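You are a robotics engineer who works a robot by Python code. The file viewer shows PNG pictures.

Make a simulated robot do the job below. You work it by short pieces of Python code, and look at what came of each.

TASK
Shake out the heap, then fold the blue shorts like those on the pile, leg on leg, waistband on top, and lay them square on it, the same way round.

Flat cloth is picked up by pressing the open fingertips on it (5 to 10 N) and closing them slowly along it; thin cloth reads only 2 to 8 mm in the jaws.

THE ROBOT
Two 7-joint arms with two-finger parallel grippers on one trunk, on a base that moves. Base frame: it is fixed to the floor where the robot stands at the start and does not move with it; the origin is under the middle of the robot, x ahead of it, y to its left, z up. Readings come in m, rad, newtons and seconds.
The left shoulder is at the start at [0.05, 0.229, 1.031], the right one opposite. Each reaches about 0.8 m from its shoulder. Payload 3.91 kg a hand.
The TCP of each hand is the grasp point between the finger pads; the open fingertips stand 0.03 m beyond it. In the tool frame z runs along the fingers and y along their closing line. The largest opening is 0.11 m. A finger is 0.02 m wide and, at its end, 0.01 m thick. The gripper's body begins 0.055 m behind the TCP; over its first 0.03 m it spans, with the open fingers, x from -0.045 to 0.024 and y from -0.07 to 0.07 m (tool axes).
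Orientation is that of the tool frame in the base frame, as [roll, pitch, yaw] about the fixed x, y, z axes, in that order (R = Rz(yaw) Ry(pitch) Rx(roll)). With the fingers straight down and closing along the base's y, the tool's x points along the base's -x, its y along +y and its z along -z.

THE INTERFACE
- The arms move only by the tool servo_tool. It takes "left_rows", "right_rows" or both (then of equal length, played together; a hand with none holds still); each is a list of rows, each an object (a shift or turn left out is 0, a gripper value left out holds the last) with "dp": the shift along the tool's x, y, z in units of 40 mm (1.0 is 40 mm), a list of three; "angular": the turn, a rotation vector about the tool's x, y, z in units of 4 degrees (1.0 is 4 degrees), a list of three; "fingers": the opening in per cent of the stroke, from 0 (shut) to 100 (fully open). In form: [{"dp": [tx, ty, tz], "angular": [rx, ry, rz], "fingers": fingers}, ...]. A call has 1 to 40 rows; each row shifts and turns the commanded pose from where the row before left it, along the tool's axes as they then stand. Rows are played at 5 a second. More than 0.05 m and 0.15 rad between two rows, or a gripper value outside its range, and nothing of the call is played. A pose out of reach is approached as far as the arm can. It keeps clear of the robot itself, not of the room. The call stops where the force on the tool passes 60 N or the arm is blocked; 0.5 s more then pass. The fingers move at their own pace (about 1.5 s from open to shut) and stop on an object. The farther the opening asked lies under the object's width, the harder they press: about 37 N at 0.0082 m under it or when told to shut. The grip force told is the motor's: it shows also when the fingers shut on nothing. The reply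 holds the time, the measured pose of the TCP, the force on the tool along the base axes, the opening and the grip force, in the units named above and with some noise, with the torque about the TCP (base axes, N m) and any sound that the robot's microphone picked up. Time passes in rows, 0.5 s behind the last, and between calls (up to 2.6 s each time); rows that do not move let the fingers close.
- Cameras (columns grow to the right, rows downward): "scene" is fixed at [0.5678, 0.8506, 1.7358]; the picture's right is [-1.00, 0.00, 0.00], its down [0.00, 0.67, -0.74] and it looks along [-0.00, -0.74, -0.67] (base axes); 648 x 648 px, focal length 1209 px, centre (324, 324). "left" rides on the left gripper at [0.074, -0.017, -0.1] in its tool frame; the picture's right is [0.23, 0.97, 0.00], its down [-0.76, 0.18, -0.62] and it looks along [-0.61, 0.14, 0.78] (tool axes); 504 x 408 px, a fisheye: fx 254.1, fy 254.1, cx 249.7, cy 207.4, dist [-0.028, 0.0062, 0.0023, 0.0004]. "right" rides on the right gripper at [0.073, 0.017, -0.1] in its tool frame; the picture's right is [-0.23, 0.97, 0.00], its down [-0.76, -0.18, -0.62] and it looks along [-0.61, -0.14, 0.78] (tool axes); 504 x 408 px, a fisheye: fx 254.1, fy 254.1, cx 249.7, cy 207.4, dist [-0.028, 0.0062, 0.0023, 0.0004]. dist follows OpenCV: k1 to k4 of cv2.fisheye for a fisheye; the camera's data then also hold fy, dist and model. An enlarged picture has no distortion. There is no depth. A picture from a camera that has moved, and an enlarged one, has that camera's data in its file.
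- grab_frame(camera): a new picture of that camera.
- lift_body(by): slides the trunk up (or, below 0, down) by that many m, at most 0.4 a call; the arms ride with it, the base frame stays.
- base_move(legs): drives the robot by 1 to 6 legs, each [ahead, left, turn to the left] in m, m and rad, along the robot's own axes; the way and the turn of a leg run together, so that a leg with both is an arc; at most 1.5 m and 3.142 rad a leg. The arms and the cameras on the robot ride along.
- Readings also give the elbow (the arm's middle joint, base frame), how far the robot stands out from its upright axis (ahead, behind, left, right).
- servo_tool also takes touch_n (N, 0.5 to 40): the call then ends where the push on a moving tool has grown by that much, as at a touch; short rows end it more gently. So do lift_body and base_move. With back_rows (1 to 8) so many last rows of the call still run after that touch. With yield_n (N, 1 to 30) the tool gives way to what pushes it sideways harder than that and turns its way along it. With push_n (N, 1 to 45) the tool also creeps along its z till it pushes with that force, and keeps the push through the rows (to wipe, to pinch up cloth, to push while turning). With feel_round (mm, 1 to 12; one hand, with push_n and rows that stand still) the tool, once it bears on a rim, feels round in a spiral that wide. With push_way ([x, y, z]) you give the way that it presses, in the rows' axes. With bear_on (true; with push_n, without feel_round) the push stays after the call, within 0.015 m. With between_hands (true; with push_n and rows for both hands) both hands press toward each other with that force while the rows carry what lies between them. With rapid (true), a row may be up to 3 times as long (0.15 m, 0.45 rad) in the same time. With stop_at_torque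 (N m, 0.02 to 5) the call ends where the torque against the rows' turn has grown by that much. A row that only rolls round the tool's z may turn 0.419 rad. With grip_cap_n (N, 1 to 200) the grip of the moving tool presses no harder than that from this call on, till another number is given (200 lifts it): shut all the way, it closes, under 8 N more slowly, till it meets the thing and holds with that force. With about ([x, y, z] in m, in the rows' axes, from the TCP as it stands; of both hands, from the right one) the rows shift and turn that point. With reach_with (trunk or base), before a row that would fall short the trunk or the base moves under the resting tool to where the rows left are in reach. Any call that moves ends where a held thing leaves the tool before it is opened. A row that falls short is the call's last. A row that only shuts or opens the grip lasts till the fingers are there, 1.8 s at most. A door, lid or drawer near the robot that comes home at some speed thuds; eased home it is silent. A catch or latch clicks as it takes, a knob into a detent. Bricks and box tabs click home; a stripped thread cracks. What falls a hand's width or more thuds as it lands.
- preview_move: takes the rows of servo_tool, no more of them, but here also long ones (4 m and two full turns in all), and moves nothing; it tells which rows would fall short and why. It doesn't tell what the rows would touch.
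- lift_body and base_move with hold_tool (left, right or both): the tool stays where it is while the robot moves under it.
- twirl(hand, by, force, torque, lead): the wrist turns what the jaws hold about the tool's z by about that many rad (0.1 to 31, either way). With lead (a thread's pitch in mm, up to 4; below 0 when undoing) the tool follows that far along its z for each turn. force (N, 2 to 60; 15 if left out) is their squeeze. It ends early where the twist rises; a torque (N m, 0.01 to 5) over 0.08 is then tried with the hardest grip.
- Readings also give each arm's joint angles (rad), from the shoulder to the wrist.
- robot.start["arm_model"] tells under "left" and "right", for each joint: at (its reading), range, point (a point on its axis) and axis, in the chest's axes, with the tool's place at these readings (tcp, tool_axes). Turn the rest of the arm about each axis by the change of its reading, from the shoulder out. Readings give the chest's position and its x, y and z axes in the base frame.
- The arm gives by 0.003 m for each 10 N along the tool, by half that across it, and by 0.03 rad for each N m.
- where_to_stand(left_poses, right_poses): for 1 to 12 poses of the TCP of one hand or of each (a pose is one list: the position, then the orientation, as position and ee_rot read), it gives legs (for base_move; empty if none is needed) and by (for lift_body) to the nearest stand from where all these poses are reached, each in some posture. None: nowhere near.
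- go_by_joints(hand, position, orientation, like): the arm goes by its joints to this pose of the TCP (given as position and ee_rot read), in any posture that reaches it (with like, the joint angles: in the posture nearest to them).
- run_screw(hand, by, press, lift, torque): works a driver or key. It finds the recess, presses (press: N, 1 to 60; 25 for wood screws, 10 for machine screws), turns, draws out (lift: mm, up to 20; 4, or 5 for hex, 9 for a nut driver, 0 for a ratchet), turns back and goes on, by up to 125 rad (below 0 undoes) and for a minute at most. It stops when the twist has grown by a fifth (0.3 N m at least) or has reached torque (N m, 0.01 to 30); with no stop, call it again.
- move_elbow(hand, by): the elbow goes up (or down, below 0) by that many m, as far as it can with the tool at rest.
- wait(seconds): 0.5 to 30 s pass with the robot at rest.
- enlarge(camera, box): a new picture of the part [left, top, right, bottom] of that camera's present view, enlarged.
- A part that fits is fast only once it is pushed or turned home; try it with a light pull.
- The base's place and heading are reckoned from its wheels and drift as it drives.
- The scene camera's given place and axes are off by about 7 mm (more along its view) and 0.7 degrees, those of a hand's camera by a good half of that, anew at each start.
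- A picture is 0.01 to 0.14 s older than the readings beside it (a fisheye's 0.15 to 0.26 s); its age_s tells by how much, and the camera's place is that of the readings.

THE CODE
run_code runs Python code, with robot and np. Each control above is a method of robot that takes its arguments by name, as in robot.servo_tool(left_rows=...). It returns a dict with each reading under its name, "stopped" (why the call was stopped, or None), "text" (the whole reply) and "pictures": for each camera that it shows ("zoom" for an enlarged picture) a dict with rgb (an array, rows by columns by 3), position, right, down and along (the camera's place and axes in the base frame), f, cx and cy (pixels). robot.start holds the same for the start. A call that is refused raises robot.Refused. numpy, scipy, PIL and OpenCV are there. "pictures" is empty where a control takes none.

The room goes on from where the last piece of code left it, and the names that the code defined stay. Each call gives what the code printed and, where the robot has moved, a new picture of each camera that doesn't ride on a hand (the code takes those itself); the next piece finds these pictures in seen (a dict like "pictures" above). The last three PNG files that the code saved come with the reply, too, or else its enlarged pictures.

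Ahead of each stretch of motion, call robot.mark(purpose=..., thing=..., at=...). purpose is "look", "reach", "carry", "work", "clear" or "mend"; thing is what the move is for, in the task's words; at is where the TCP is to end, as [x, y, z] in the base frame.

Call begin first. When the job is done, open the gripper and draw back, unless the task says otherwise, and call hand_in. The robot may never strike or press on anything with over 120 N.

Request:
begin()

```text
The code runs in /workdir/runs/start0.
time: 0.0
left_position: [0.3847, 0.1642, 1.0987]
left_ee_rot: [3.14, 0.0, -3.133]
left_contact_force: [0.0, 0.0, 0.0]
left_moment: [0.0, 0.0, 0.0]
left_finger_gap: 0.11
left_finger_force: 0.1
left_joint angles: [2.506, 0.649, -1.943, 1.723, -0.831, 1.71, -2.147]
left_elbow: [0.2091, 0.4021, 1.2339]
right_position: [0.3309, -0.1197, 1.052]
right_ee_rot: [3.135, 0.003, 3.14]
right_contact_force: [0.0, 0.0, 0.0]
right_moment: [0.0, 0.0, 0.0]
right_finger_gap: 0.11
right_finger_force: 0.0
right_joint angles: [2.262, 0.67, -1.625, 1.983, -0.923, 1.688, -1.799]
right_elbow: [0.2471, -0.4059, 1.193]
trunk travel left (down, up): [-0.251, 0.252]
robot x, y, heading: [0.0019, 0.0039, 0.002]
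stands out: [0.43, 0.3, 0.47, 0.46]
chest position: [0.0001, -0.0, 1.0309]
chest axes: [[1.0, 0.0, 0.0], [0.0, 1.0, 0.0], [0.0, 0.0, 1.0]]
at 0 s; pictures: scene
```

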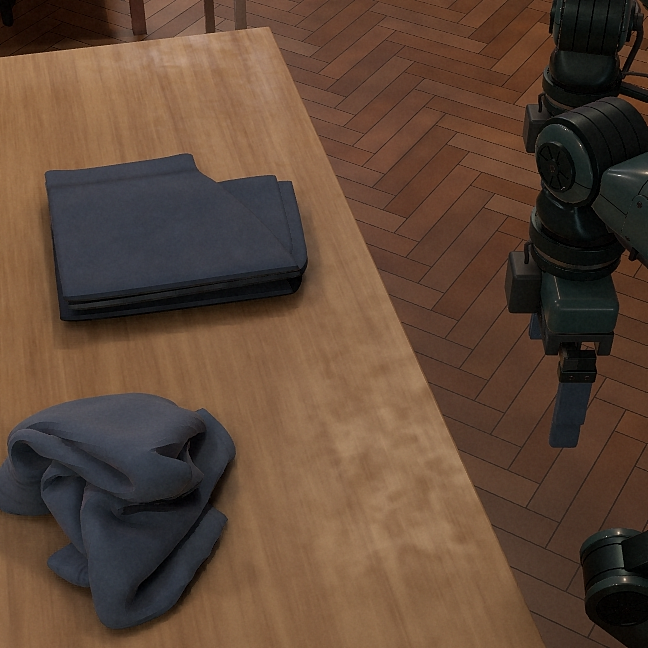

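```python
from PIL import Image
import json
print({k:(v if k not in('pictures','arm_model','text') else '...') for k,v in robot.start.items()})
print(robot.start['arm_model'])
p=robot.start['pictures']['scene']
print({k:v for k,v in p.items() if k!='rgb'})
def save(p,name):
    Image.fromarray(np.asarray(p['rgb']).astype(np.uint8)).save(name)
l=robot.grab_frame(camera='left'); r=robot.grab_frame(camera='right')
save(l['pictures']['left'],'l.png'); save(r['pictures']['right'],'r.png')
print({k:v for k,v in l['pictures']['left'].items() if k!='rgb'})
z=robot.enlarge(camera='scene',box=[20,110,340,350]); save(z['pictures']['zoom'],'z.png')
print({k:v for k,v in z['pictures']['zoom'].items() if k!='rgb'})
```

```text
{'stopped': None, 'text': '...', 'time': 0.0, 'left_position': [0.3847, 0.1642, 1.0987], 'left_ee_rot': [3.14, 0.0, -3.133], 'left_contact_force': [0.0, 0.0, 0.0], 'left_moment': [0.0, 0.0, 0.0], 'left_finger_gap': 0.11, 'left_finger_force': 0.1, 'left_joint angles': [2.506, 0.649, -1.943, 1.723, -0.831, 1.71, -2.147], 'left_elbow': [0.2091, 0.4021, 1.2339], 'right_position': [0.3309, -0.1197, 1.052], 'right_ee_rot': [3.135, 0.003, 3.14], 'right_contact_force': [0.0, 0.0, 0.0], 'right_moment': [0.0, 0.0, 0.0], 'right_finger_gap': 0.11, 'right_finger_force': 0.0, 'right_joint angles': [2.262, 0.67, -1.625, 1.983, -0.923, 1.688, -1.799], 'right_elbow': [0.2471, -0.4059, 1.193], 'trunk travel left (down, up)': [-0.251, 0.252], 'robot x, y, heading': [0.0019, 0.0039, 0.002], 'stands out': [0.43, 0.3, 0.47, 0.46], 'chest position': [0.0001, -0.0, 1.0309], 'chest axes': [[1.0, 0.0, 0.0], [0.0, 1.0, 0.0], [0.0, 0.0, 1.0]], 'pictures': '...', 'arm_model': '...'}
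{'left': {'at': [2.50594, 0.64909, -1.94273, 1.72334, -0.8299, 1.71042, -2.14745], 'range': [[-1.15192, 2.96706], [-0.40143, 2.56563], [-2.56563, 2.56563], [0.03491, 2.51327], [-2.86234, 2.86234], [-2.00713, 2.00713], [-3.00197, 3.00197]], 'point': [[0.05, 0.1646, 0.0], [0.05, 0.229, 0.0], [0.094, 0.2852, 0.0596], [0.2092, 0.4015, 0.2035], [0.273, 0.332, 0.23], [0.3847, 0.1636, 0.258], [0.3847, 0.1638, 0.203]], 'axis': [[0.0, -1.0, 0.0], [-0.8046, 0.0, 0.5938], [-0.473, -0.6045, -0.641], [0.6192, 0.2895, -0.7299], [-0.5476, 0.8254, -0.1373], [0.8332, 0.553, 0.0015], [-0.0002, -0.0024, 1.0]], 'slides': [False, False, False, False, False, False, False], 'tcp': [0.3847, 0.1641, 0.068], 'tool_axes': [[-1.0, -0.0093, -0.0002], [-0.0093, 1.0, 0.0024], [0.0002, 0.0024, -1.0]]}, 'right': {'at': [2.26282, 0.66951, -1.6242, 1.98339, -0.92241, 1.68826, -1.79874], 'range': [[-1.15192, 2.96706], [-0.40143, 2.56563], [-2.56563, 2.56563], [0.03491, 2.51327], [-2.86234, 2.86234], [-2.00713, 2.00713], [-3.00197, 3.00197]], 'point': [[0.05, -0.1646, 0.0], [0.05, -0.229, 0.0], [0.1061, -0.2867, 0.0465], [0.2474, -0.4057, 0.1622], [0.2843, -0.3181, 0.1861], [0.3304, -0.121, 0.2114], [0.3306, -0.1206, 0.1564]], 'axis': [[0.0, -1.0, 0.0], [0.6381, 0.0, -0.77], [0.6037, -0.6207, 0.5003], [-0.6117, 0.0419, 0.79], [0.2263, 0.9661, 0.124], [-0.9736, 0.2282, -0.0015], [0.003, 0.0063, -1.0]], 'slides': [False, False, False, False, False, False, False], 'tcp': [0.331, -0.1198, 0.0214], 'tool_axes': [[-1.0, 0.0023, -0.003], [0.0022, 1.0, 0.0063], [0.003, 0.0063, -1.0]]}}
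{'position': array([0.5678, 0.8506, 1.7358]), 'right': array([-1.e+00,  1.e-04,  0.e+00]), 'down': array([ 1.000e-04,  6.740e-01, -7.387e-01]), 'along': array([-1.000e-04, -7.387e-01, -6.740e-01]), 'f': 1209.2, 'cx': 324.0, 'cy': 324.0, 'age_s': 0.103}
{'position': array([0.3106, 0.1461, 1.1992]), 'right': array([-0.2379,  0.9713,  0.0015]), 'down': array([0.7599, 0.1851, 0.6231]), 'along': array([ 0.605 ,  0.1493, -0.7821]), 'f': 254.1, 'cx': 249.7, 'cy': 207.4, 'fy': 254.1, 'dist': array([-0.028 ,  0.0062,  0.0023,  0.0004]), 'model': 'fisheye', 'age_s': 0.176}
{'position': array([0.5678, 0.8506, 1.7358]), 'right': array([-1.e+00,  1.e-04,  0.e+00]), 'down': array([ 1.000e-04,  6.740e-01, -7.387e-01]), 'along': array([-1.000e-04, -7.387e-01, -6.740e-01]), 'f': 2448.6, 'cx': 615.6, 'cy': 514.4, 'age_s': 0.103}
at 0 s; pictures: l.png, r.png, z.png
```

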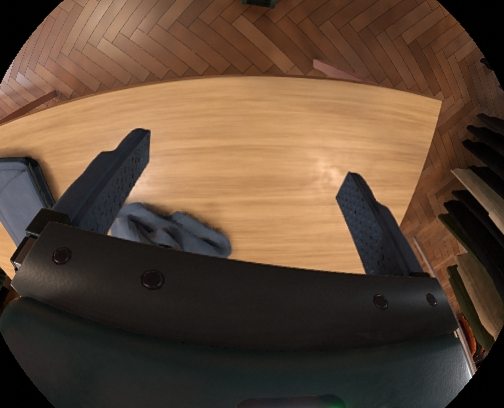

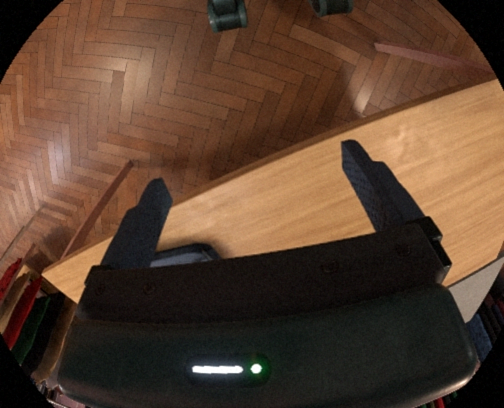

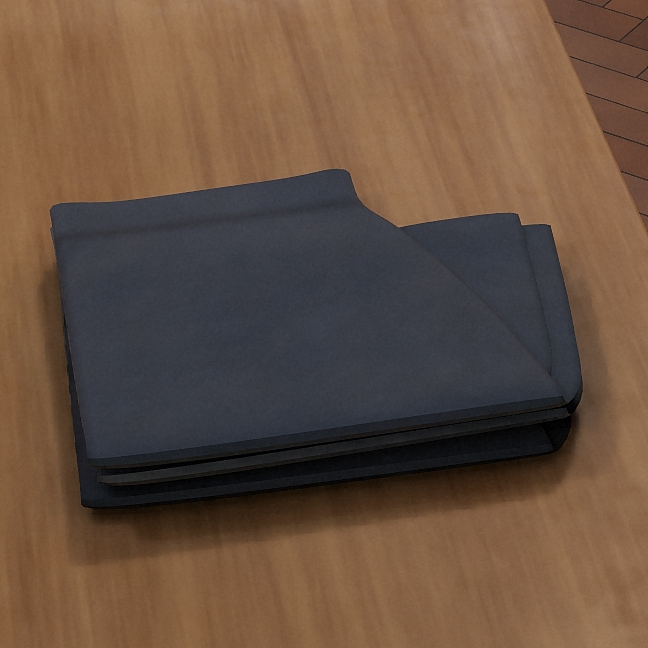

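```python
def bright(p,name,g=0.6):
    a=np.asarray(p['rgb']).astype(float)/255
    Image.fromarray((np.clip(a**g*1.1,0,1)*255).astype(np.uint8)).save(name)
z=robot.enlarge(camera='scene',box=[190,160,330,300]); bright(z['pictures']['zoom'],'z1.png',0.5)
z=robot.enlarge(camera='scene',box=[30,200,170,340]); bright(z['pictures']['zoom'],'z2.png',0.5)
z=robot.enlarge(camera='scene',box=[0,380,268,648]); bright(z['pictures']['zoom'],'z3.png',0.6)
```

```text
at 0 s; pictures: z1.png, z2.png, z3.png
```

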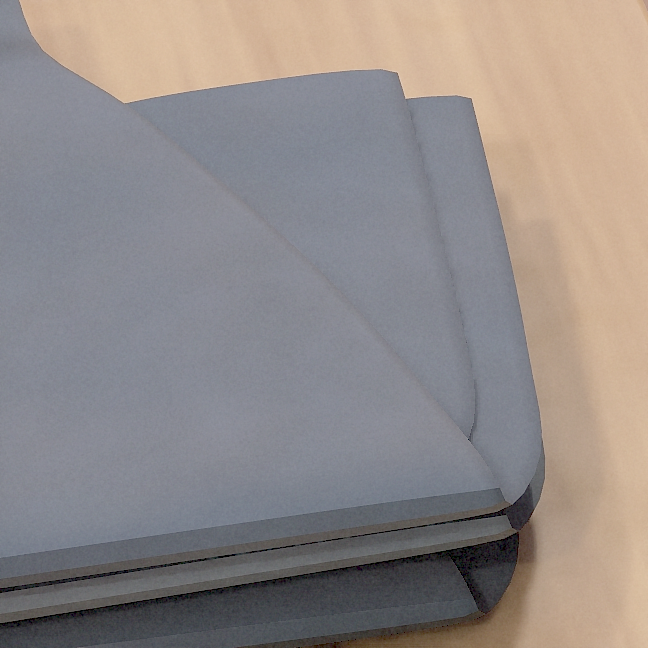

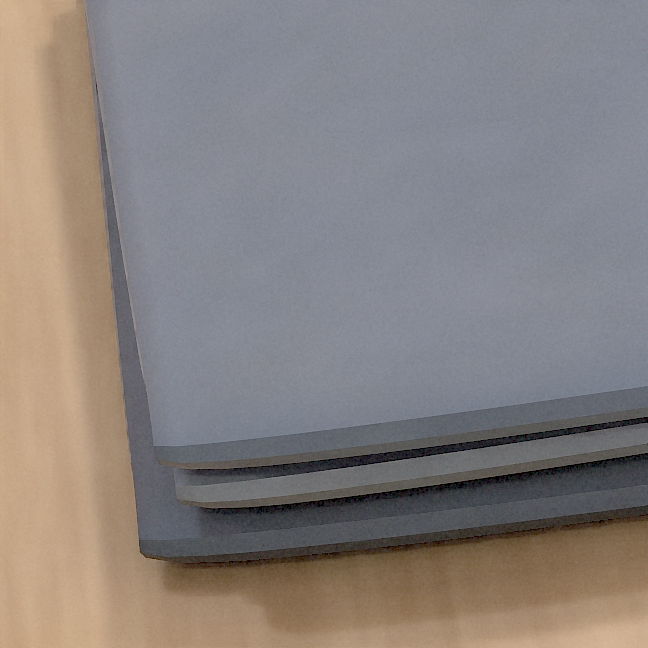

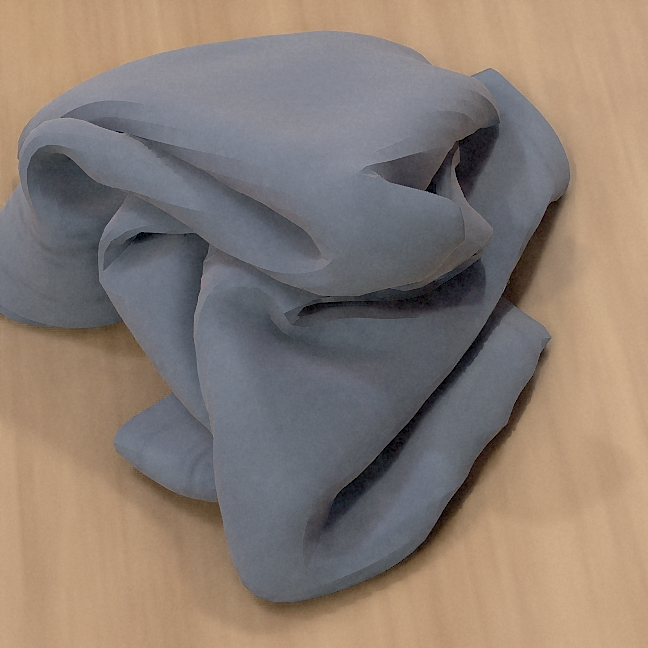

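```python
import cv2
from scipy.spatial.transform import Rotation as Rot
def ray(p,u,v):
    if p.get('model')=='fisheye':
        K=np.array([[p['f'],0,p['cx']],[0,p['fy'],p['cy']],[0,0,1.]])
        x,y=(u-p['cx'])/p['f'],(v-p['cy'])/p['fy']
        td=np.hypot(x,y); th=td; k=p['dist']
        for _ in range(20):
            th=td/(1+k[0]*th**2+k[1]*th**4+k[2]*th**6+k[3]*th**8)
        s=np.sin(th)/max(td,1e-9)
        d=np.array([x*s,y*s,np.cos(th)])
    else:
        d=np.array([(u-p['cx'])/p['f'],(v-p['cy'])/p['f'],1.])
    d=d[0]*np.array(p['right'])+d[1]*np.array(p['down'])+d[2]*np.array(p['along'])
    return np.array(p['position']),d/np.linalg.norm(d)
def onz(p,u,v,z):
    o,d=ray(p,u,v); return o+d*(z-o[2])/d[2]
def proj(p,X):
    X=np.asarray(X,float)-np.array(p['position'])
    x=X@np.array(p['right']);y=X@np.array(p['down']);z=X@np.array(p['along'])
    if p.get('model')=='fisheye':
        r=np.hypot(x,y); th=np.arctan2(r,z);k=p['dist']
        td=th*(1+k[0]*th**2+k[1]*th**4+k[2]*th**6+k[3]*th**8)
        s=td/np.maximum(r,1e-9)
        return np.stack([p['cx']+p['f']*x*s,p['cy']+p['fy']*y*s],-1)
    return np.stack([p['cx']+p['f']*x/z,p['cy']+p['f']*y/z],-1)
def tri(*obs):
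    A=np.zeros((3,3));b=np.zeros(3);rs=[]
    for p,u,v in obs:
        o,d=ray(p,u,v);M=np.eye(3)-np.outer(d,d);A+=M;b+=M@o;rs.append((o,M))
    X=np.linalg.solve(A,b)
    return X,[float(np.linalg.norm(M@(X-o))) for o,M in rs]
S0=robot.start['pictures']['scene'];L0=l['pictures']['left'];R0=r['pictures']['right']
print(tri((S0,270,27),(R0,42,272)))
for z in (0.7,0.75,0.8):
    print(z)
    print(' scene edge',onz(S0,270,27,z).round(3),onz(S0,545,648,z).round(3),onz(S0,0,57,z).round(3))
    print(' left edge',onz(L0,441,99,z).round(3),onz(L0,250,77,z).round(3),onz(L0,0,124,z).round(3),onz(L0,400,225,z).round(3))
    print(' right edge',onz(R0,42,272,z).round(3),onz(R0,300,147,z).round(3),onz(R0,497,80,z).round(3),onz(R0,445,287,z).round(3),onz(R0,503,256,z).round(3))
```

```text
(array([ 0.65232324, -0.92551886,  0.78181321]), [0.012151227538604193, 0.0121512275386044])
0.7
 scene edge [ 0.661 -1.051  0.7  ] [0.351 0.188 0.7  ] [ 1.111 -0.949  0.7  ]
 left edge [0.268 0.606 0.7  ] [0.387 0.166 0.7  ] [ 0.565 -0.552  0.7  ] [0.654 0.71  0.7  ]
 right edge [ 0.75  -1.143  0.7  ] [ 0.484 -0.052  0.7  ] [0.361 0.5   0.7  ] [1.293 0.604 0.7  ] [1.226 1.015 0.7  ]
0.75
 scene edge [ 0.657 -0.959  0.75 ] [0.361 0.22  0.75 ] [ 1.085 -0.862  0.75 ]
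 left edge [0.272 0.56  0.75 ] [0.379 0.164 0.75 ] [ 0.54  -0.482  0.75 ] [0.62  0.653 0.75 ]
 right edge [ 0.696 -1.028  0.75 ] [ 0.459 -0.057  0.75 ] [0.349 0.433 0.75 ] [1.178 0.526 0.75 ] [1.119 0.891 0.75 ]
0.8
 scene edge [ 0.652 -0.867  0.8  ] [0.372 0.252 0.8  ] [ 1.058 -0.775  0.8  ]
 left edge [0.276 0.514 0.8  ] [0.371 0.162 0.8  ] [ 0.514 -0.412  0.8  ] [0.585 0.597 0.8  ]
 right edge [ 0.641 -0.913  0.8  ] [ 0.434 -0.063  0.8  ] [0.338 0.367 0.8  ] [1.064 0.448 0.8  ] [1.012 0.768 0.8  ]
at 0 s; pictures: none, as the robot has not moved
```

```python
from PIL import ImageDraw
def ortho(p,z,xr,yr,res=0.001,g=0.6,grid=0.05):
    # image: up = +x, left = +y
    xs=np.arange(xr[1],xr[0],-res); ys=np.arange(yr[1],yr[0],-res)
    X,Y=np.meshgrid(xs,ys,indexing='ij')
    P=np.stack([X,Y,np.full_like(X,z)],-1)
    uv=proj(p,P).astype(np.float32)
    im=cv2.remap(np.asarray(p['rgb']).astype(np.uint8),uv[...,0],uv[...,1],cv2.INTER_CUBIC)
    im=(np.clip((im/255.)**g*1.1,0,1)*255).astype(np.uint8)
    I=Image.fromarray(im);d=ImageDraw.Draw(I,'RGBA')
    if grid:
        for x in np.arange(np.ceil(xr[0]/grid)*grid,xr[1],grid):
            v=(xr[1]-x)/res; d.line([0,v,I.width,v],fill=(255,255,0,60)); d.text((2,v),'%.2f'%x,fill=(255,255,0,255))
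        for y in np.arange(np.ceil(yr[0]/grid)*grid,yr[1],grid):
            u=(yr[1]-y)/res; d.line([u,0,u,I.height],fill=(255,255,0,60)); d.text((u+2,2),'%.2f'%y,fill=(255,255,0,255))
    return I
ortho(S0,0.78,(0.3,1.1),(-0.7,0.35)).save('o.png')
for nm,(u,v) in dict(wbL=(45,172),wbR=(190,153),foldL=(66,296),foldR=(299,266),hemR=(276,175),hemR2=(292,181),botL=(61,320),botR=(297,292)).items():
    print(nm,[onz(S0,u,v,z).round(3).tolist() for z in (0.78,0.81)])
```

```text
wbL [[0.947, -0.504, 0.78], [0.935, -0.461, 0.81]]
wbR [[0.754, -0.549, 0.78], [0.748, -0.505, 0.81]]
foldL [[0.878, -0.247, 0.78], [0.868, -0.213, 0.81]]
foldR [[0.599, -0.303, 0.78], [0.598, -0.267, 0.81]]
hemR [[0.633, -0.497, 0.78], [0.631, -0.454, 0.81]]
hemR2 [[0.611, -0.483, 0.78], [0.609, -0.441, 0.81]]
botL [[0.877, -0.204, 0.78], [0.868, -0.171, 0.81]]
botR [[0.6, -0.254, 0.78], [0.599, -0.22, 0.81]]
at 0 s; pictures: o.png
```

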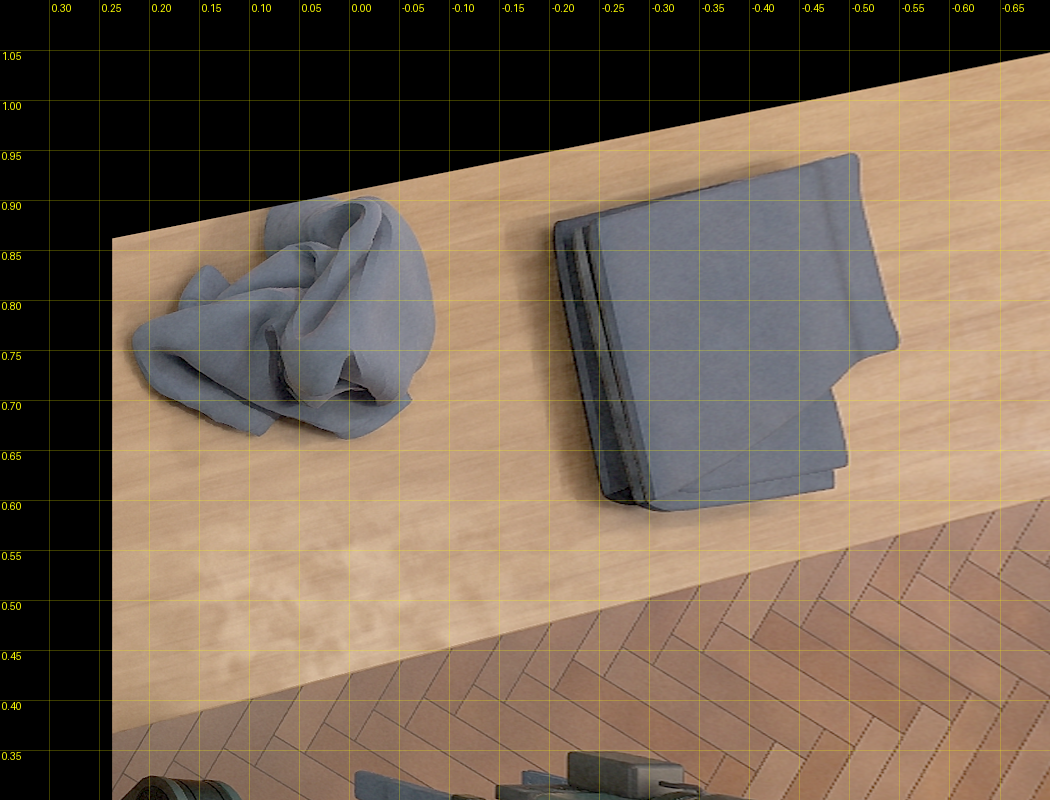

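```python
print('wheels',onz(R0,227,30,0.05).round(3),onz(R0,332,14,0.05).round(3),onz(L0,260,7,0.05).round(3))
th=np.radians(14.3)
n=np.array([np.cos(th),np.sin(th),0]);t=np.array([-np.sin(th),np.cos(th),0])
for P in [onz(S0,270,27,.78),onz(S0,545,648,.78),onz(L0,441,99,.78),onz(L0,250,77,.78),onz(R0,300,147,.78),onz(R0,42,272,.78),onz(R0,445,287,.78)]:
    print(round(P@n,3),round(P@t,3))
for u in (0.3,0.4,0.5,0.6,0.7,0.8):
    P=n*(0.40+u)
    try:
        w=robot.where_to_stand(left_poses=[[*(P+0.15*t)[:2],0.8,np.pi,0,np.pi+th]],right_poses=[[*(P-0.15*t)[:2],0.8,np.pi,0,np.pi+th]])
        print(u,{k:v for k,v in w.items() if k!='pictures'} if w else w)
    except Exception as e: print(u,e)
```

```text
wheels [ 0.2   -0.178  0.05 ] [0.201 0.265 0.05 ] [0.156 0.154 0.05 ]
0.411 -1.038
0.415 0.141
0.398 0.448
0.403 0.065
0.415 -0.168
0.405 -1.093
1.194 0.19
0.3 {'stopped': None, 'text': 'legs: [[0.225, 0.075, 0.0]]\nby: 0.0', 'legs': [[0.225, 0.075, 0.0]], 'by': 0.0}
0.4 {'stopped': None, 'text': 'legs: [[0.3, -0.075, 0.0], [0.0, 0.0, 0.262]]\nby: 0.0', 'legs': [[0.3, -0.075, 0.0], [0.0, 0.0, 0.262]], 'by': 0.0}
0.5 {'stopped': None, 'text': 'legs: None\nby: None', 'legs': None, 'by': None}
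0.6 {'stopped': None, 'text': 'legs: None\nby: None', 'legs': None, 'by': None}
0.7 {'stopped': None, 'text': 'legs: None\nby: None', 'legs': None, 'by': None}
0.8 {'stopped': None, 'text': 'legs: None\nby: None', 'legs': None, 'by': None}
at 0 s; pictures: scene
```

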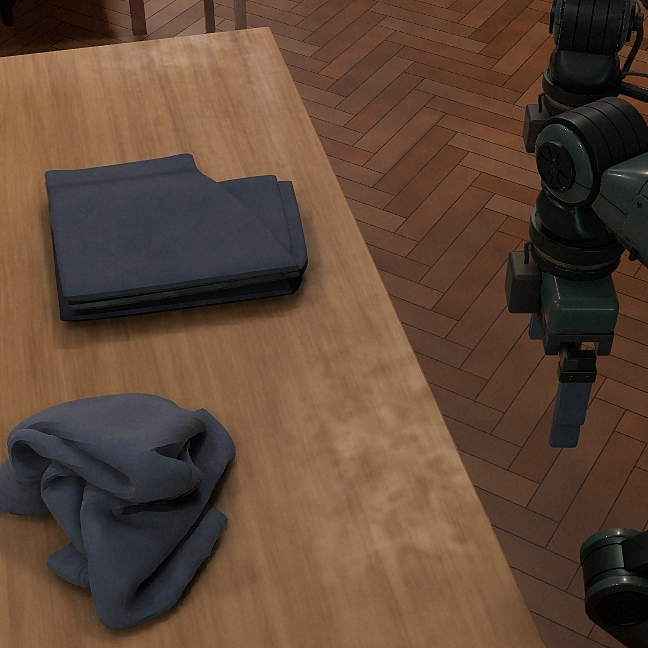

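```python
def enh(p,name,lo=None,hi=None):
    a=np.asarray(p['rgb']).astype(np.uint8)
    g=cv2.cvtColor(a,cv2.COLOR_RGB2LAB)
    c=cv2.createCLAHE(clipLimit=3.0,tileGridSize=(4,4))
    g[...,0]=c.apply(cv2.GaussianBlur(g[...,0],(0,0),0.8))
    Image.fromarray(cv2.cvtColor(g,cv2.COLOR_LAB2RGB)).save(name)
def zavg(cam,box,k=4):
    ps=[robot.enlarge(camera=cam,box=box)['pictures']['zoom'] for _ in range(k)]
    p=dict(ps[0]);p['rgb']=np.mean([np.asarray(q['rgb'],float) for q in ps],0);return p
enh(zavg('scene',[110,495,250,635]),'z1.png')
enh(zavg('scene',[0,460,140,600]),'z2.png')
enh(zavg('scene',[110,385,250,525]),'z3.png')
```

```text
at 0 s; pictures: z1.png, z2.png, z3.png
```

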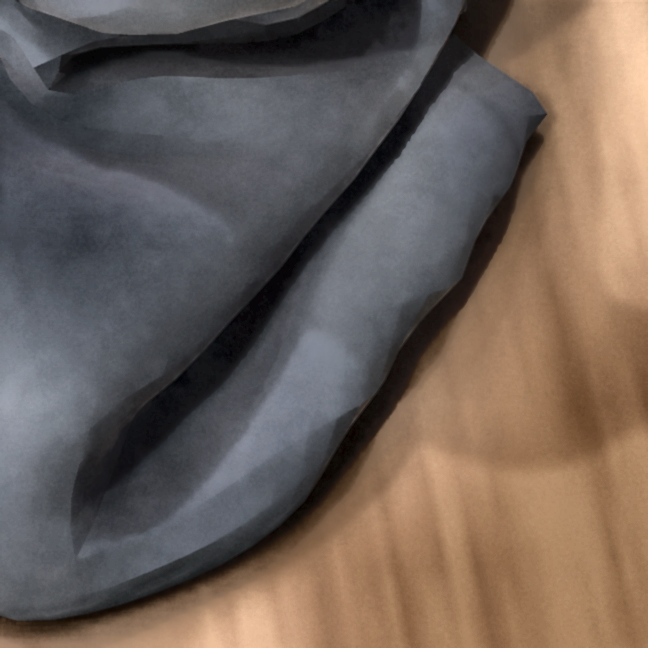

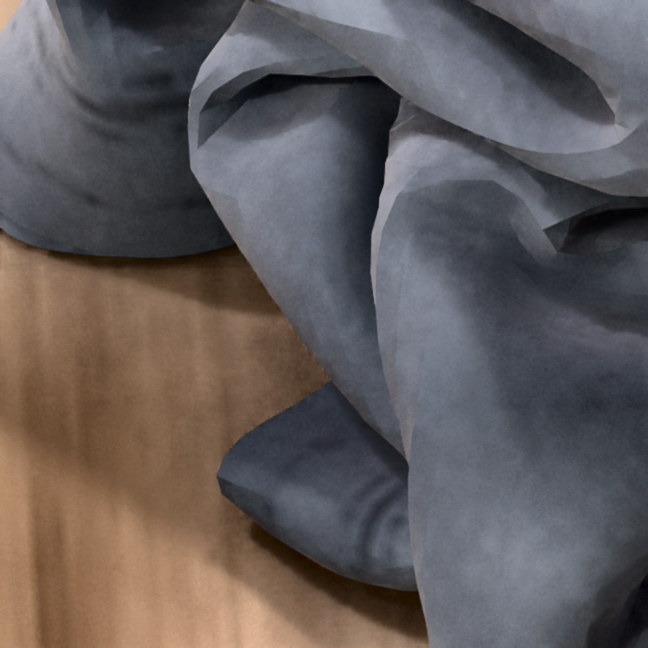

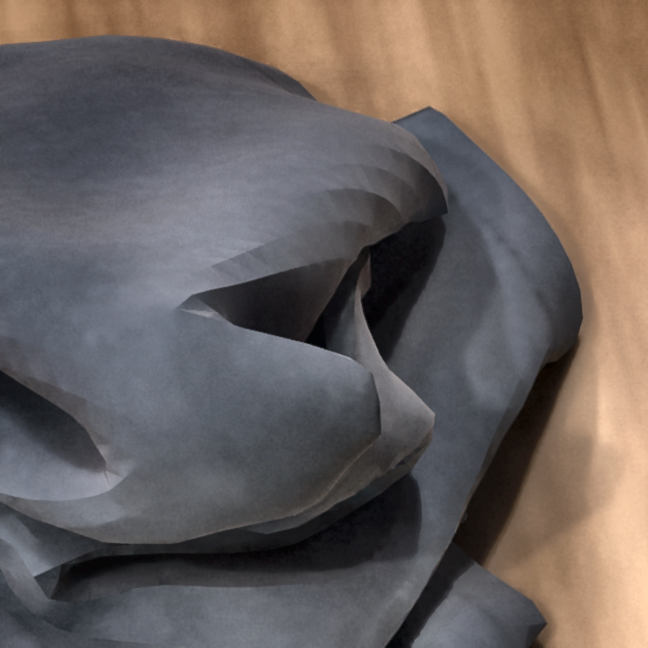

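```python
def W(U,T,z=0.0): return n*(0.408+U)+t*T+np.array([0,0,z])
def TB(P): P=np.asarray(P,float); return np.array([P@n-0.408,P@t,P[2]])
st={}
def upd(r):
    for k,v in r.items():
        if k not in('pictures','text'): st[k]=v
    return r
def show(r):
    upd(r)
    print('stopped',r.get('stopped'),'t',r.get('time'))
    for h in('left','right'):
        if h+'_position' in r: print(h,'UTz',TB(r[h+'_position']).round(4),'rot',r[h+'_ee_rot'],'F',r[h+'_contact_force'],'gap',r[h+'_finger_gap'],'grip',r[h+'_finger_force'],'q',r[h+'_joint angles'])
    for k in r:
        if 'sound' in k or 'heard' in k: print(k,r[k])
def grab(c): return robot.grab_frame(camera=c)['pictures'][c]
robot.mark(purpose='reach',thing='heap of blue shorts',at=[0.60,-0.05,1.05])
r=robot.base_move(legs=[[0.247,-0.065,0.248]]); show(r); print(r['text'])
L1=grab('left');R1=grab('right');save(L1,'l.png');save(R1,'r.png')
```

```text
stopped None t 2.1
left UTz [0.2148 0.0711 1.0987] rot [3.14, 0.0, -2.878] F [0.2, -0.1, 0.1] gap 0.11 grip 0.1 q [2.506, 0.649, -1.943, 1.723, -0.831, 1.71, -2.147]
right UTz [ 0.1627 -0.213   1.052 ] rot [3.135, 0.003, -2.888] F [0.2, -0.1, 0.1] gap 0.11 grip 0.0 q [2.262, 0.67, -1.625, 1.983, -0.922, 1.688, -1.799]
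time: 2.1
left_position: [0.586, 0.2227, 1.0987]
left_ee_rot: [3.14, 0.0, -2.878]
left_contact_force: [0.2, -0.1, 0.1]
left_moment: [0.01, 0.02, 0.0]
left_finger_gap: 0.11
left_finger_force: 0.1
left_joint angles: [2.506, 0.649, -1.943, 1.723, -0.831, 1.71, -2.147]
left_elbow: [0.3559, 0.408, 1.234]
right_position: [0.6056, -0.0654, 1.052]
right_ee_rot: [3.135, 0.003, -2.888]
right_contact_force: [0.2, -0.1, 0.1]
right_moment: [0.0, 0.02, 0.0]
right_finger_gap: 0.11
right_finger_force: 0.0
right_joint angles: [2.262, 0.67, -1.625, 1.983, -0.922, 1.688, -1.799]
right_elbow: [0.5969, -0.363, 1.1931]
trunk travel left (down, up): [-0.251, 0.252]
robot x, y, heading: [0.2563, -0.0331, 0.255]
stands out: [0.43, 0.3, 0.47, 0.46]
chest position: [0.2552, -0.033, 1.0307]
chest axes: [[0.9676, 0.2524, -0.0002], [-0.2524, 0.9676, 0.0001], [0.0002, -0.0001, 1.0]]
at 2 s; pictures: scene, l.png, r.png
```

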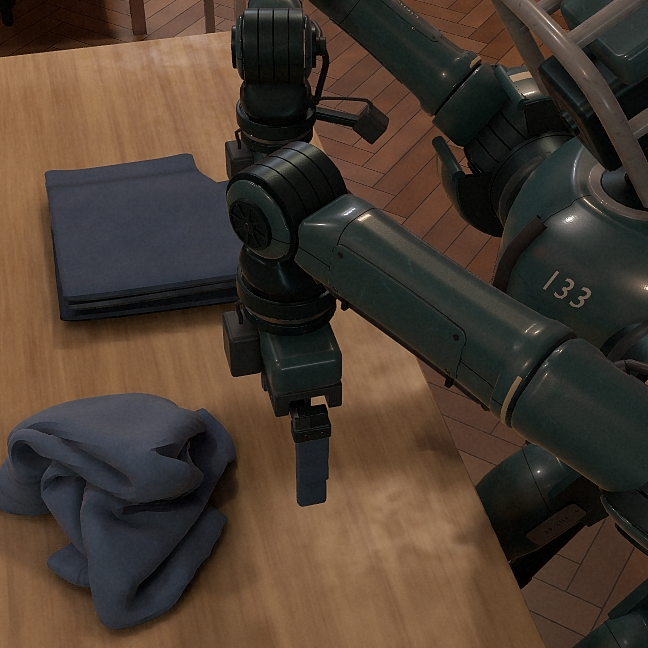

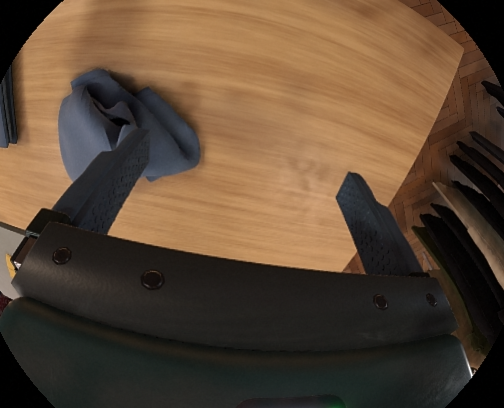

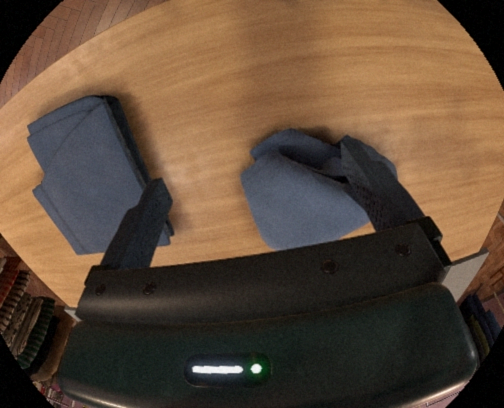

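```python
zl=zavg('left',[45,50,215,200]);enh(zl,'z1.png')
zr=zavg('right',[230,105,410,265]);enh(zr,'z2.png')
zp=zavg('right',[15,80,195,265],6);enh(zp,'z3.png')
print({k:v for k,v in zp.items() if k!='rgb'},np.asarray(zp['rgb']).shape)
```

```text
{'position': array([ 0.5298, -0.0682,  1.1526]), 'right': array([-0.0254,  0.9997,  0.0058]), 'down': array([0.7816, 0.0162, 0.6236]), 'along': array([ 0.6234,  0.0203, -0.7817]), 'f': 361.7, 'cx': 583.6, 'cy': 347.5, 'age_s': 0.199} (504, 504, 3)
at 2 s; pictures: z1.png, z2.png, z3.png
```

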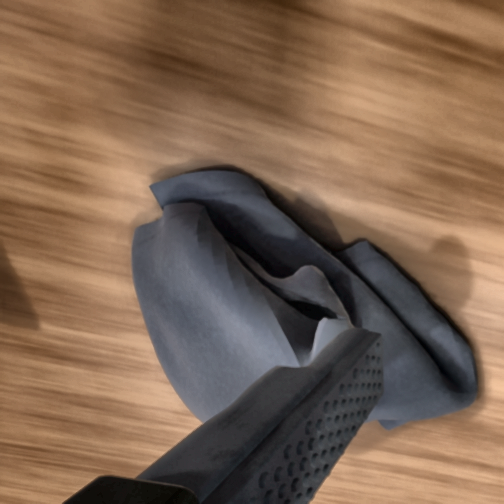

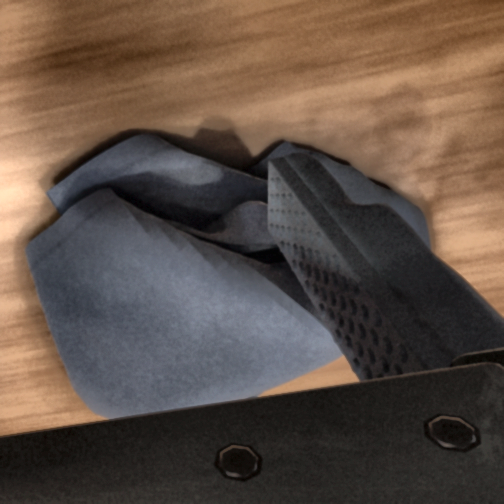

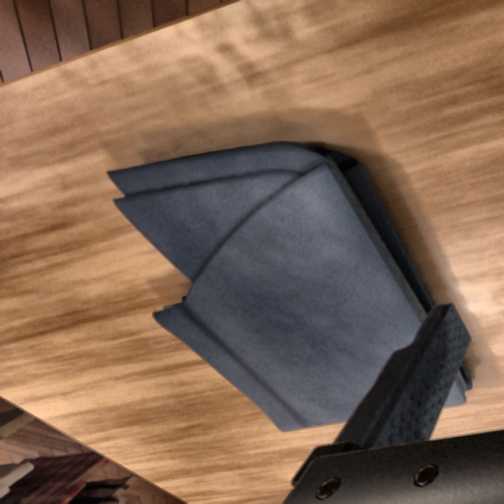

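```python
def orthoT(p,z,Ur,Tr,res=0.001,g=0.7,grid=0.05,clahe=True):
    us=np.arange(Ur[1],Ur[0],-res); ts=np.arange(Tr[1],Tr[0],-res)
    U,T=np.meshgrid(us,ts,indexing='ij')
    P=(0.408+U)[...,None]*n+T[...,None]*t+np.array([0,0,z])
    uv=proj(p,P).astype(np.float32)
    im=cv2.remap(np.asarray(p['rgb']).astype(np.uint8),uv[...,0],uv[...,1],cv2.INTER_CUBIC)
    if clahe:
        gg=cv2.cvtColor(im,cv2.COLOR_RGB2LAB); gg[...,0]=cv2.createCLAHE(clipLimit=2.5,tileGridSize=(3,3)).apply(gg[...,0]); im=cv2.cvtColor(gg,cv2.COLOR_LAB2RGB)
    im=(np.clip((im/255.)**g,0,1)*255).astype(np.uint8)
    I=Image.fromarray(im);d=ImageDraw.Draw(I,'RGBA')
    if grid:
        for x in np.arange(np.ceil(Ur[0]/grid)*grid,Ur[1],grid):
            v=(Ur[1]-x)/res; d.line([0,v,I.width,v],fill=(255,255,0,50)); d.text((2,v),'%.2f'%x,fill=(255,255,0,255))
        for y in np.arange(np.ceil(Tr[0]/grid)*grid,Tr[1],grid):
            u=(Tr[1]-y)/res; d.line([u,0,u,I.height],fill=(255,255,0,50)); d.text((u+2,2),'%.2f'%y,fill=(255,255,0,255))
    return I
def triT(*o):
    X,e=tri(*o); return TB(X).round(4),np.round(e,4)
print('wb far',triT((S0,45.5,171.5),(zp,281,431)))
print('wb near',triT((S0,191,153.5),(zp,153,313)))
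print('hem1',triT((S0,276,175.5),(zp,113,200)))
print('hem2',triT((S0,292,181),(zp,107,172)))
print('fold near',triT((S0,298,265),(zp,326,160)))
print('fold far',triT((S0,63,296),(zp,462,403)))
print('heap c2',triT((S0,203,408),(zr,48,193),(zl,150,186)))
print('heap c1',triT((S0,227,520),(zr,284,141),(zl,364,239)))
orthoT(zp,0.815,(0.0,0.5),(-0.3,-0.8)[::-1],res=0.0007).save('o1.png')
orthoT(S0,0.815,(0.0,0.5),(-0.8,-0.3),res=0.0007).save('o2.png')
```

```text
wb far (array([ 0.3828, -0.6759,  0.8271]), array([0.0125, 0.0125]))
wb near (array([ 0.1912, -0.6708,  0.8248]), array([0.0112, 0.0112]))
hem1 (array([ 0.089 , -0.6249,  0.8024]), array([0.0117, 0.0117]))
hem2 (array([ 0.0672, -0.6302,  0.7844]), array([0.011, 0.011]))
fold near (array([ 0.1036, -0.4339,  0.7917]), array([0.0039, 0.0039]))
fold far (array([ 0.3874, -0.4177,  0.8258]), array([0.0104, 0.0104]))
heap c2 (array([ 0.2528, -0.2357,  0.797 ]), array([0.0147, 0.006 , 0.0172]))
heap c1 (array([ 0.2552, -0.0817,  0.7875]), array([0.011 , 0.0082, 0.0159]))
at 2 s; pictures: o1.png, o2.png
```

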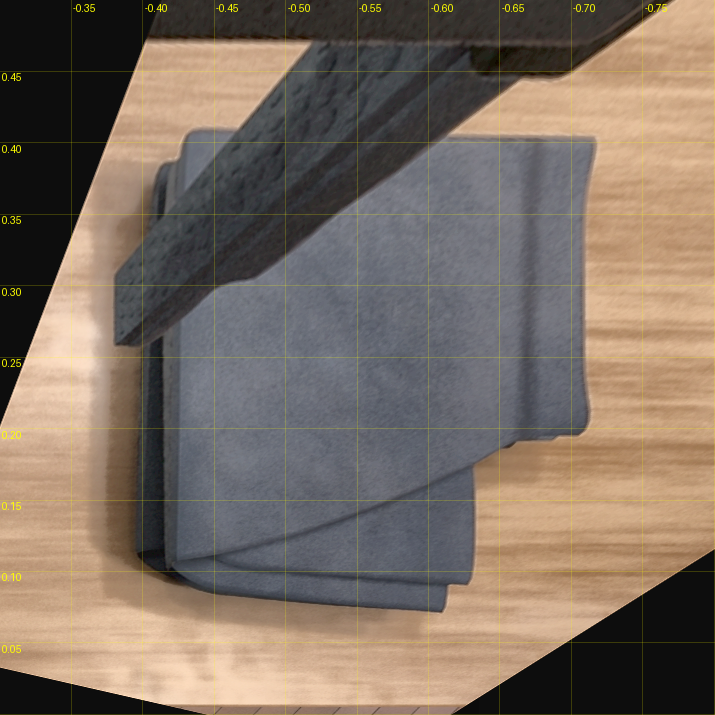

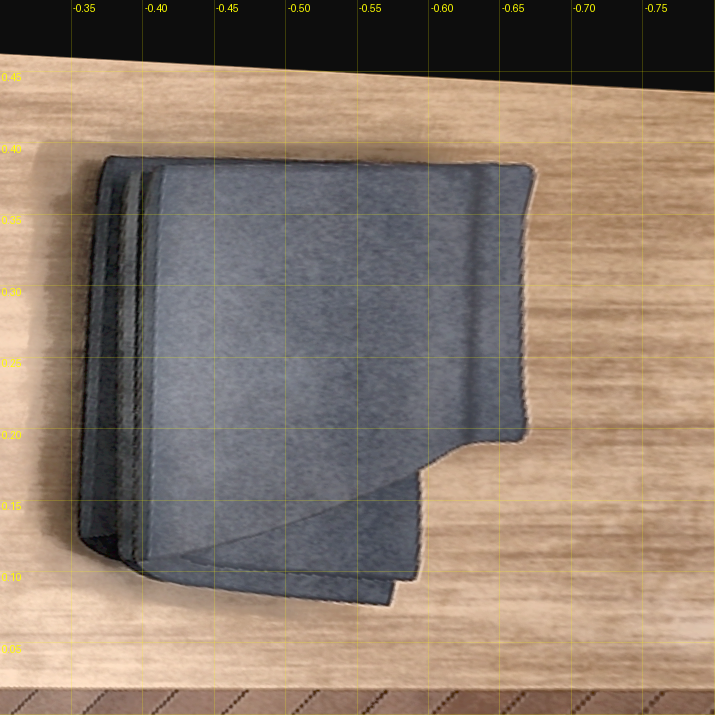

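```python
enh(zavg('right',[232,120,316,204],10),'z1.png')
enh(zavg('left',[55,62,139,146],6),'z2.png')
enh(zavg('left',[125,80,225,190],6),'z3.png')
```

```text
at 2 s; pictures: z1.png, z2.png, z3.png
```

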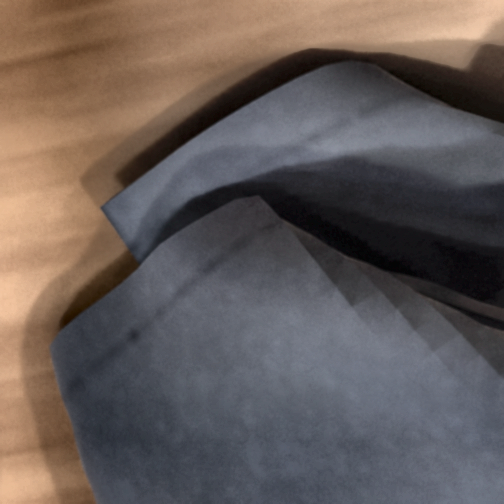

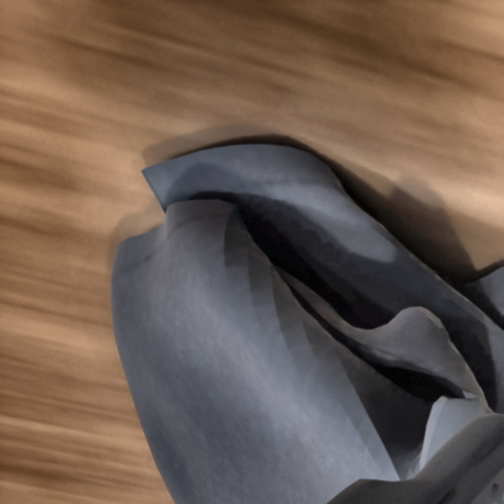

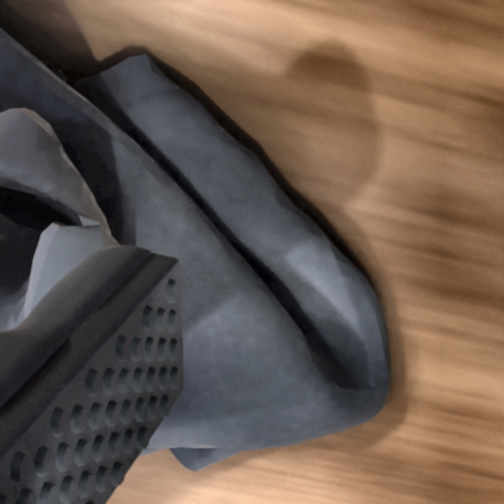

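```python
from scipy.spatial.transform import Slerp
from scipy.interpolate import PchipInterpolator, CubicSpline
R0m=np.diag([-1.,1,-1])
RT=Rot.from_euler('z',th)
def ori(yaw=0,tilt=0,side=0,spin=0):
    return RT*Rot.from_euler('z',yaw,degrees=True)*Rot.from_euler('y',-tilt,degrees=True)*Rot.from_euler('x',side,degrees=True)*Rot.from_euler('z',spin,degrees=True)*Rot.from_matrix(R0m)
def pose(h): return np.array(st[h+'_position']),Rot.from_euler('xyz',st[h+'_ee_rot'])
def rows_from(p,R,seq):
    rows=[]
    for q,Q,f in seq:
        row={'dp':(R.inv().apply(q-p)/0.04).tolist(),'angular':(np.degrees((R.inv()*Q).as_rotvec())/4).tolist()}
        if f is not None: row['fingers']=float(np.clip(f,0,100))
        rows.append(row);p,R=q,Q
    return rows
def curve(h,wps,start=None):
    p,R=start or pose(h)
    P=[p]+[np.asarray(w[0],float) for w in wps];Q=[R]+[w[1] for w in wps]
    F=[st[h+'_finger_gap']/0.11*100]+[(w[2] if len(w)>2 else None) for w in wps]
    d=[max(np.linalg.norm(P[i+1]-P[i]),(Q[i].inv()*Q[i+1]).magnitude()*0.3,1e-4) for i in range(len(P)-1)]
    return P,Q,F,np.array(d)
def plan(goals,v=0.04,N=None,ease=True,starts={}):
    # goals: {hand:[(pos,Rot,fingers or None),...]}; same number of waypoints for both hands
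    C={h:curve(h,w,starts.get(h)) for h,w in goals.items()}
    d=np.max([c[3] for c in C.values()],0);s=np.r_[0,np.cumsum(d)]
    if N is None: N=max(2,int(np.ceil(s[-1]/v))+(2 if ease else 0))
    while True:
        w=np.ones(N)
        if ease and N>=4: w[0]=w[-1]=0.35;w[1]=w[-2]=0.75
        ss=np.clip(np.cumsum(w)/w.sum()*s[-1],0,s[-1]);out={};ok=True
        for h,(P,Q,F,_) in C.items():
            pp=PchipInterpolator(s,np.array(P))(ss);qq=Slerp(s,Rot.concatenate(Q))(ss)
            ff=[]
            for x in ss:
                i=min(np.searchsorted(s,x-1e-9),len(s)-1);i=max(i,1);ff.append(F[i])
            out[h+'_rows']=rows_from(P[0],Q[0],[(pp[i],qq[i],ff[i]) for i in range(N)])
            for r_ in out[h+'_rows']:
                if np.linalg.norm(r_['dp'])*0.04>0.049 or np.radians(np.linalg.norm(r_['angular'])*4)>0.147: ok=False
        if ok: return out
        N+=1
def prev(rows):
    r=robot.preview_move(**rows);print(r['text']);return r
def go(goals,v=0.04,N=None,ease=True,**kw):
    rows=plan(goals,v,N,ease)
    r=robot.servo_tool(**rows,**kw);show(r)
    if r.get('stopped'): print(r['text'])
    return r
print('C3',triT((S0,47.5,563),(zavg('left',[125,80,225,190],1),193,468)))
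g={'left':[(W(0.39,-0.02,0.97),ori(0,15),100)]}
rows=plan(g);print(len(rows['left_rows']));prev(rows)
```

```text
C3 (array([ 0.44  , -0.0725,  0.7818]), array([0.0074, 0.0074]))
8
every row is in reach
at 2 s; pictures: scene, 067_zoom.png
```

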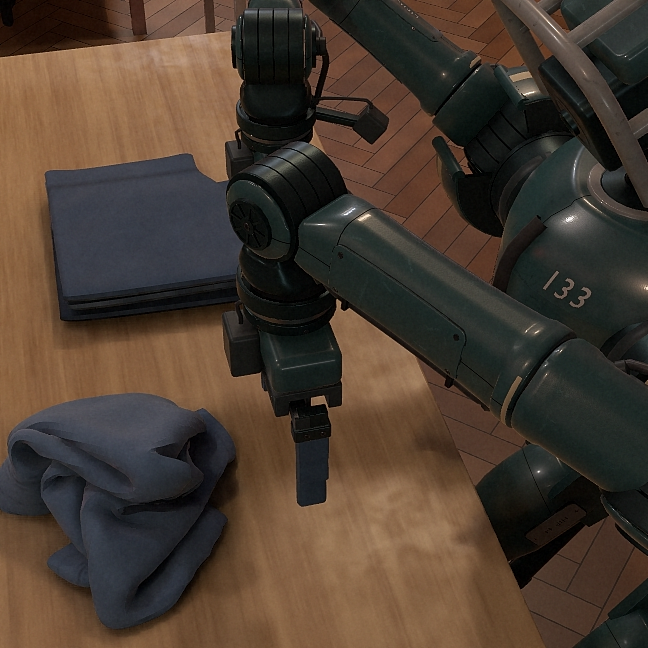

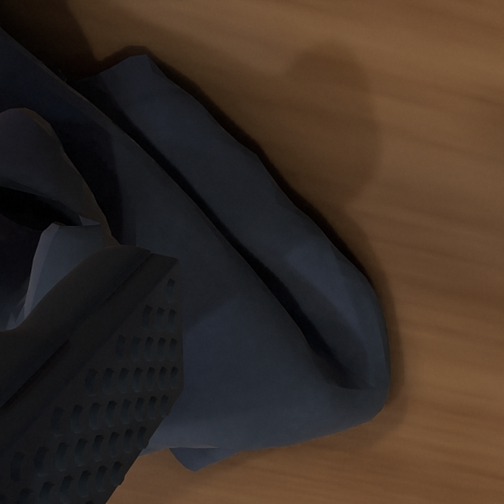

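```python
robot.mark(purpose='reach',thing='waistband corner of the blue shorts',at=W(0.43,-0.07,0.80).tolist())
g={'left':[(W(0.43,-0.05,0.96),ori(0,15),100)]}
prev(plan(g))
r=go(g)
L2=grab('left');save(L2,'l.png')
print(proj(L2,W(0.44,-0.072,0.785)),proj(L2,W(0.46,-0.15,0.785)))
c=proj(L2,W(0.44,-0.11,0.79))
zl2=zavg('left',[int(c[0]-110),int(c[1]-110),int(c[0]+110),int(c[1]+110)]);enh(zl2,'z1.png')
```

```text
every row is in reach
stopped None t 4.5
left UTz [ 0.4303 -0.0505  0.9599] rot [3.138, 0.262, -2.89] F [0.0, -0.2, 0.2] gap 0.11 grip 0.1 q [2.033, 0.115, -2.035, 1.066, -1.171, 1.297, -2.299]
right UTz [ 0.1631 -0.2131  1.0522] rot [3.135, 0.003, -2.888] F [0.1, 0.1, 0.2] gap 0.11 grip 0.1 q [2.262, 0.67, -1.625, 1.984, -0.923, 1.688, -1.798]
[236.32746898  71.14407976] [163.86469102  76.51218783]
Traceback (most recent call last):
  File "code12", line 9, in <module>
    zl2=zavg('left',[int(c[0]-110),int(c[1]-110),int(c[0]+110),int(c[1]+110)]);enh(zl2,'z1.png')
  File "code6", line 9, in zavg
    ps=[robot.enlarge(camera=cam,box=box)['pictures']['zoom'] for _ in range(k)]
        ~~~~~~~~~~~~~^^^^^^^^^^^^^^^^^^^^
Refused: -43 is not a number from 0 to 408
at 5 s; pictures: scene, l.png
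```

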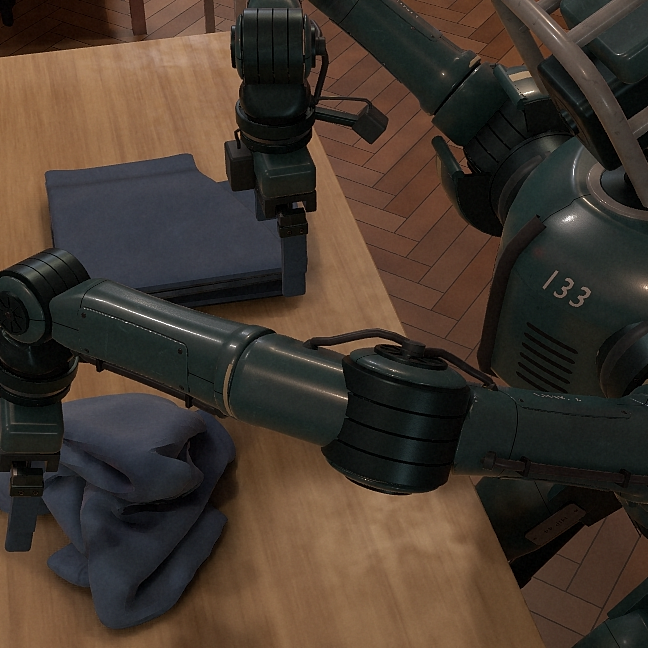

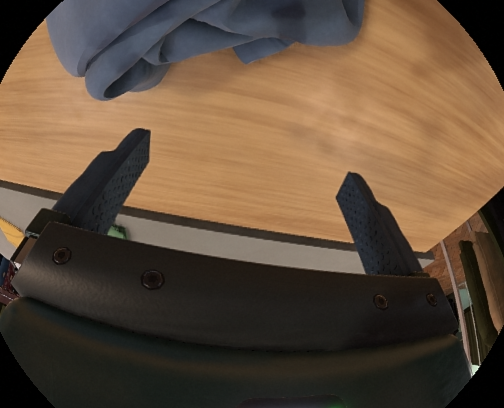

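```python
za=zavg('left',[215,0,315,100]);enh(za,'z1.png')
zb=zavg('left',[50,0,200,130]);enh(zb,'z2.png')
orthoT(L2,0.79,(0.3,0.55),(-0.3,0.05),res=0.0005).save('o1.png')
print('C3',triT((S0,47.5,563),(L2,246,63)))
```

```text
C3 (array([ 0.4336, -0.0652,  0.7786]), array([0.0029, 0.0029]))
at 5 s; pictures: z1.png, z2.png, o1.png
```

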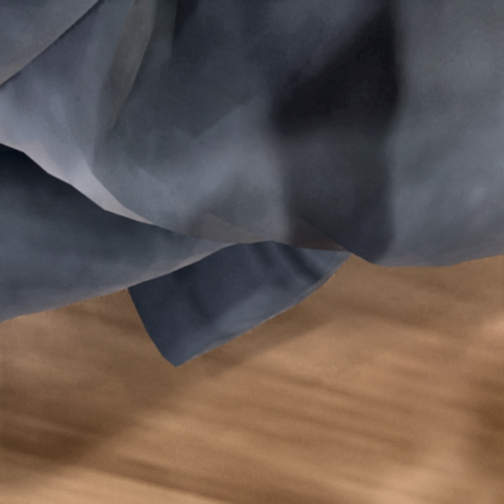

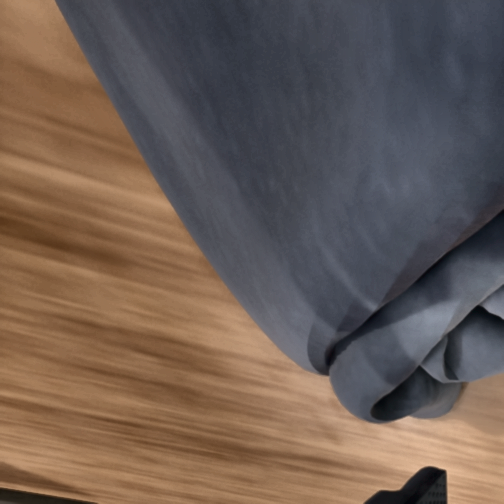

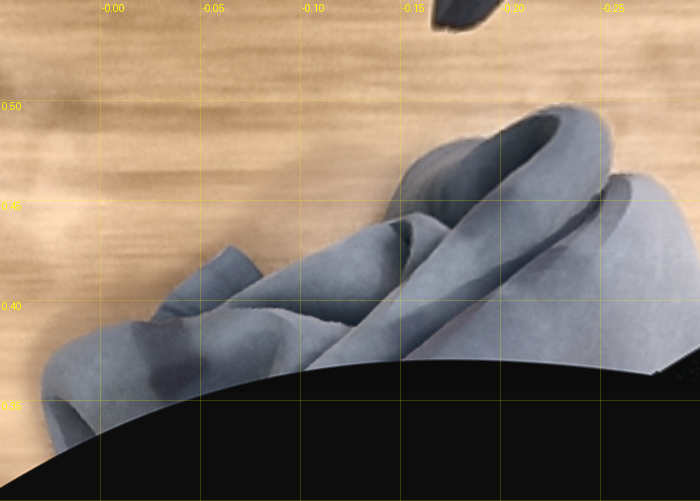

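```python
g={'left':[(W(0.414,-0.058,0.865),ori(25,0),45)]}
prev(plan(g))
r=go(g,v=0.03)
L3=grab('left');save(L3,'l.png')
c=proj(L3,W(0.41,-0.06,0.785));print(c)
orthoT(L3,0.785,(0.33,0.5),(-0.16,0.04),res=0.0003,grid=0.02).save('o1.png')
```

```text
every row is in reach
stopped None t 6.5
left UTz [ 0.4134 -0.0574  0.8644] rot [-3.138, 0.002, -2.456] F [-0.1, 0.1, 0.2] gap 0.0495 grip 0.0 q [1.831, 0.038, -2.063, 0.901, -1.059, 1.375, -1.965]
right UTz [ 0.1632 -0.2131  1.0522] rot [3.135, 0.003, -2.888] F [0.2, 0.0, 0.3] gap 0.11 grip 0.0 q [2.262, 0.67, -1.625, 1.984, -0.923, 1.688, -1.798]
[249.05217448 132.81619184]
at 7 s; pictures: scene, l.png, o1.png
```

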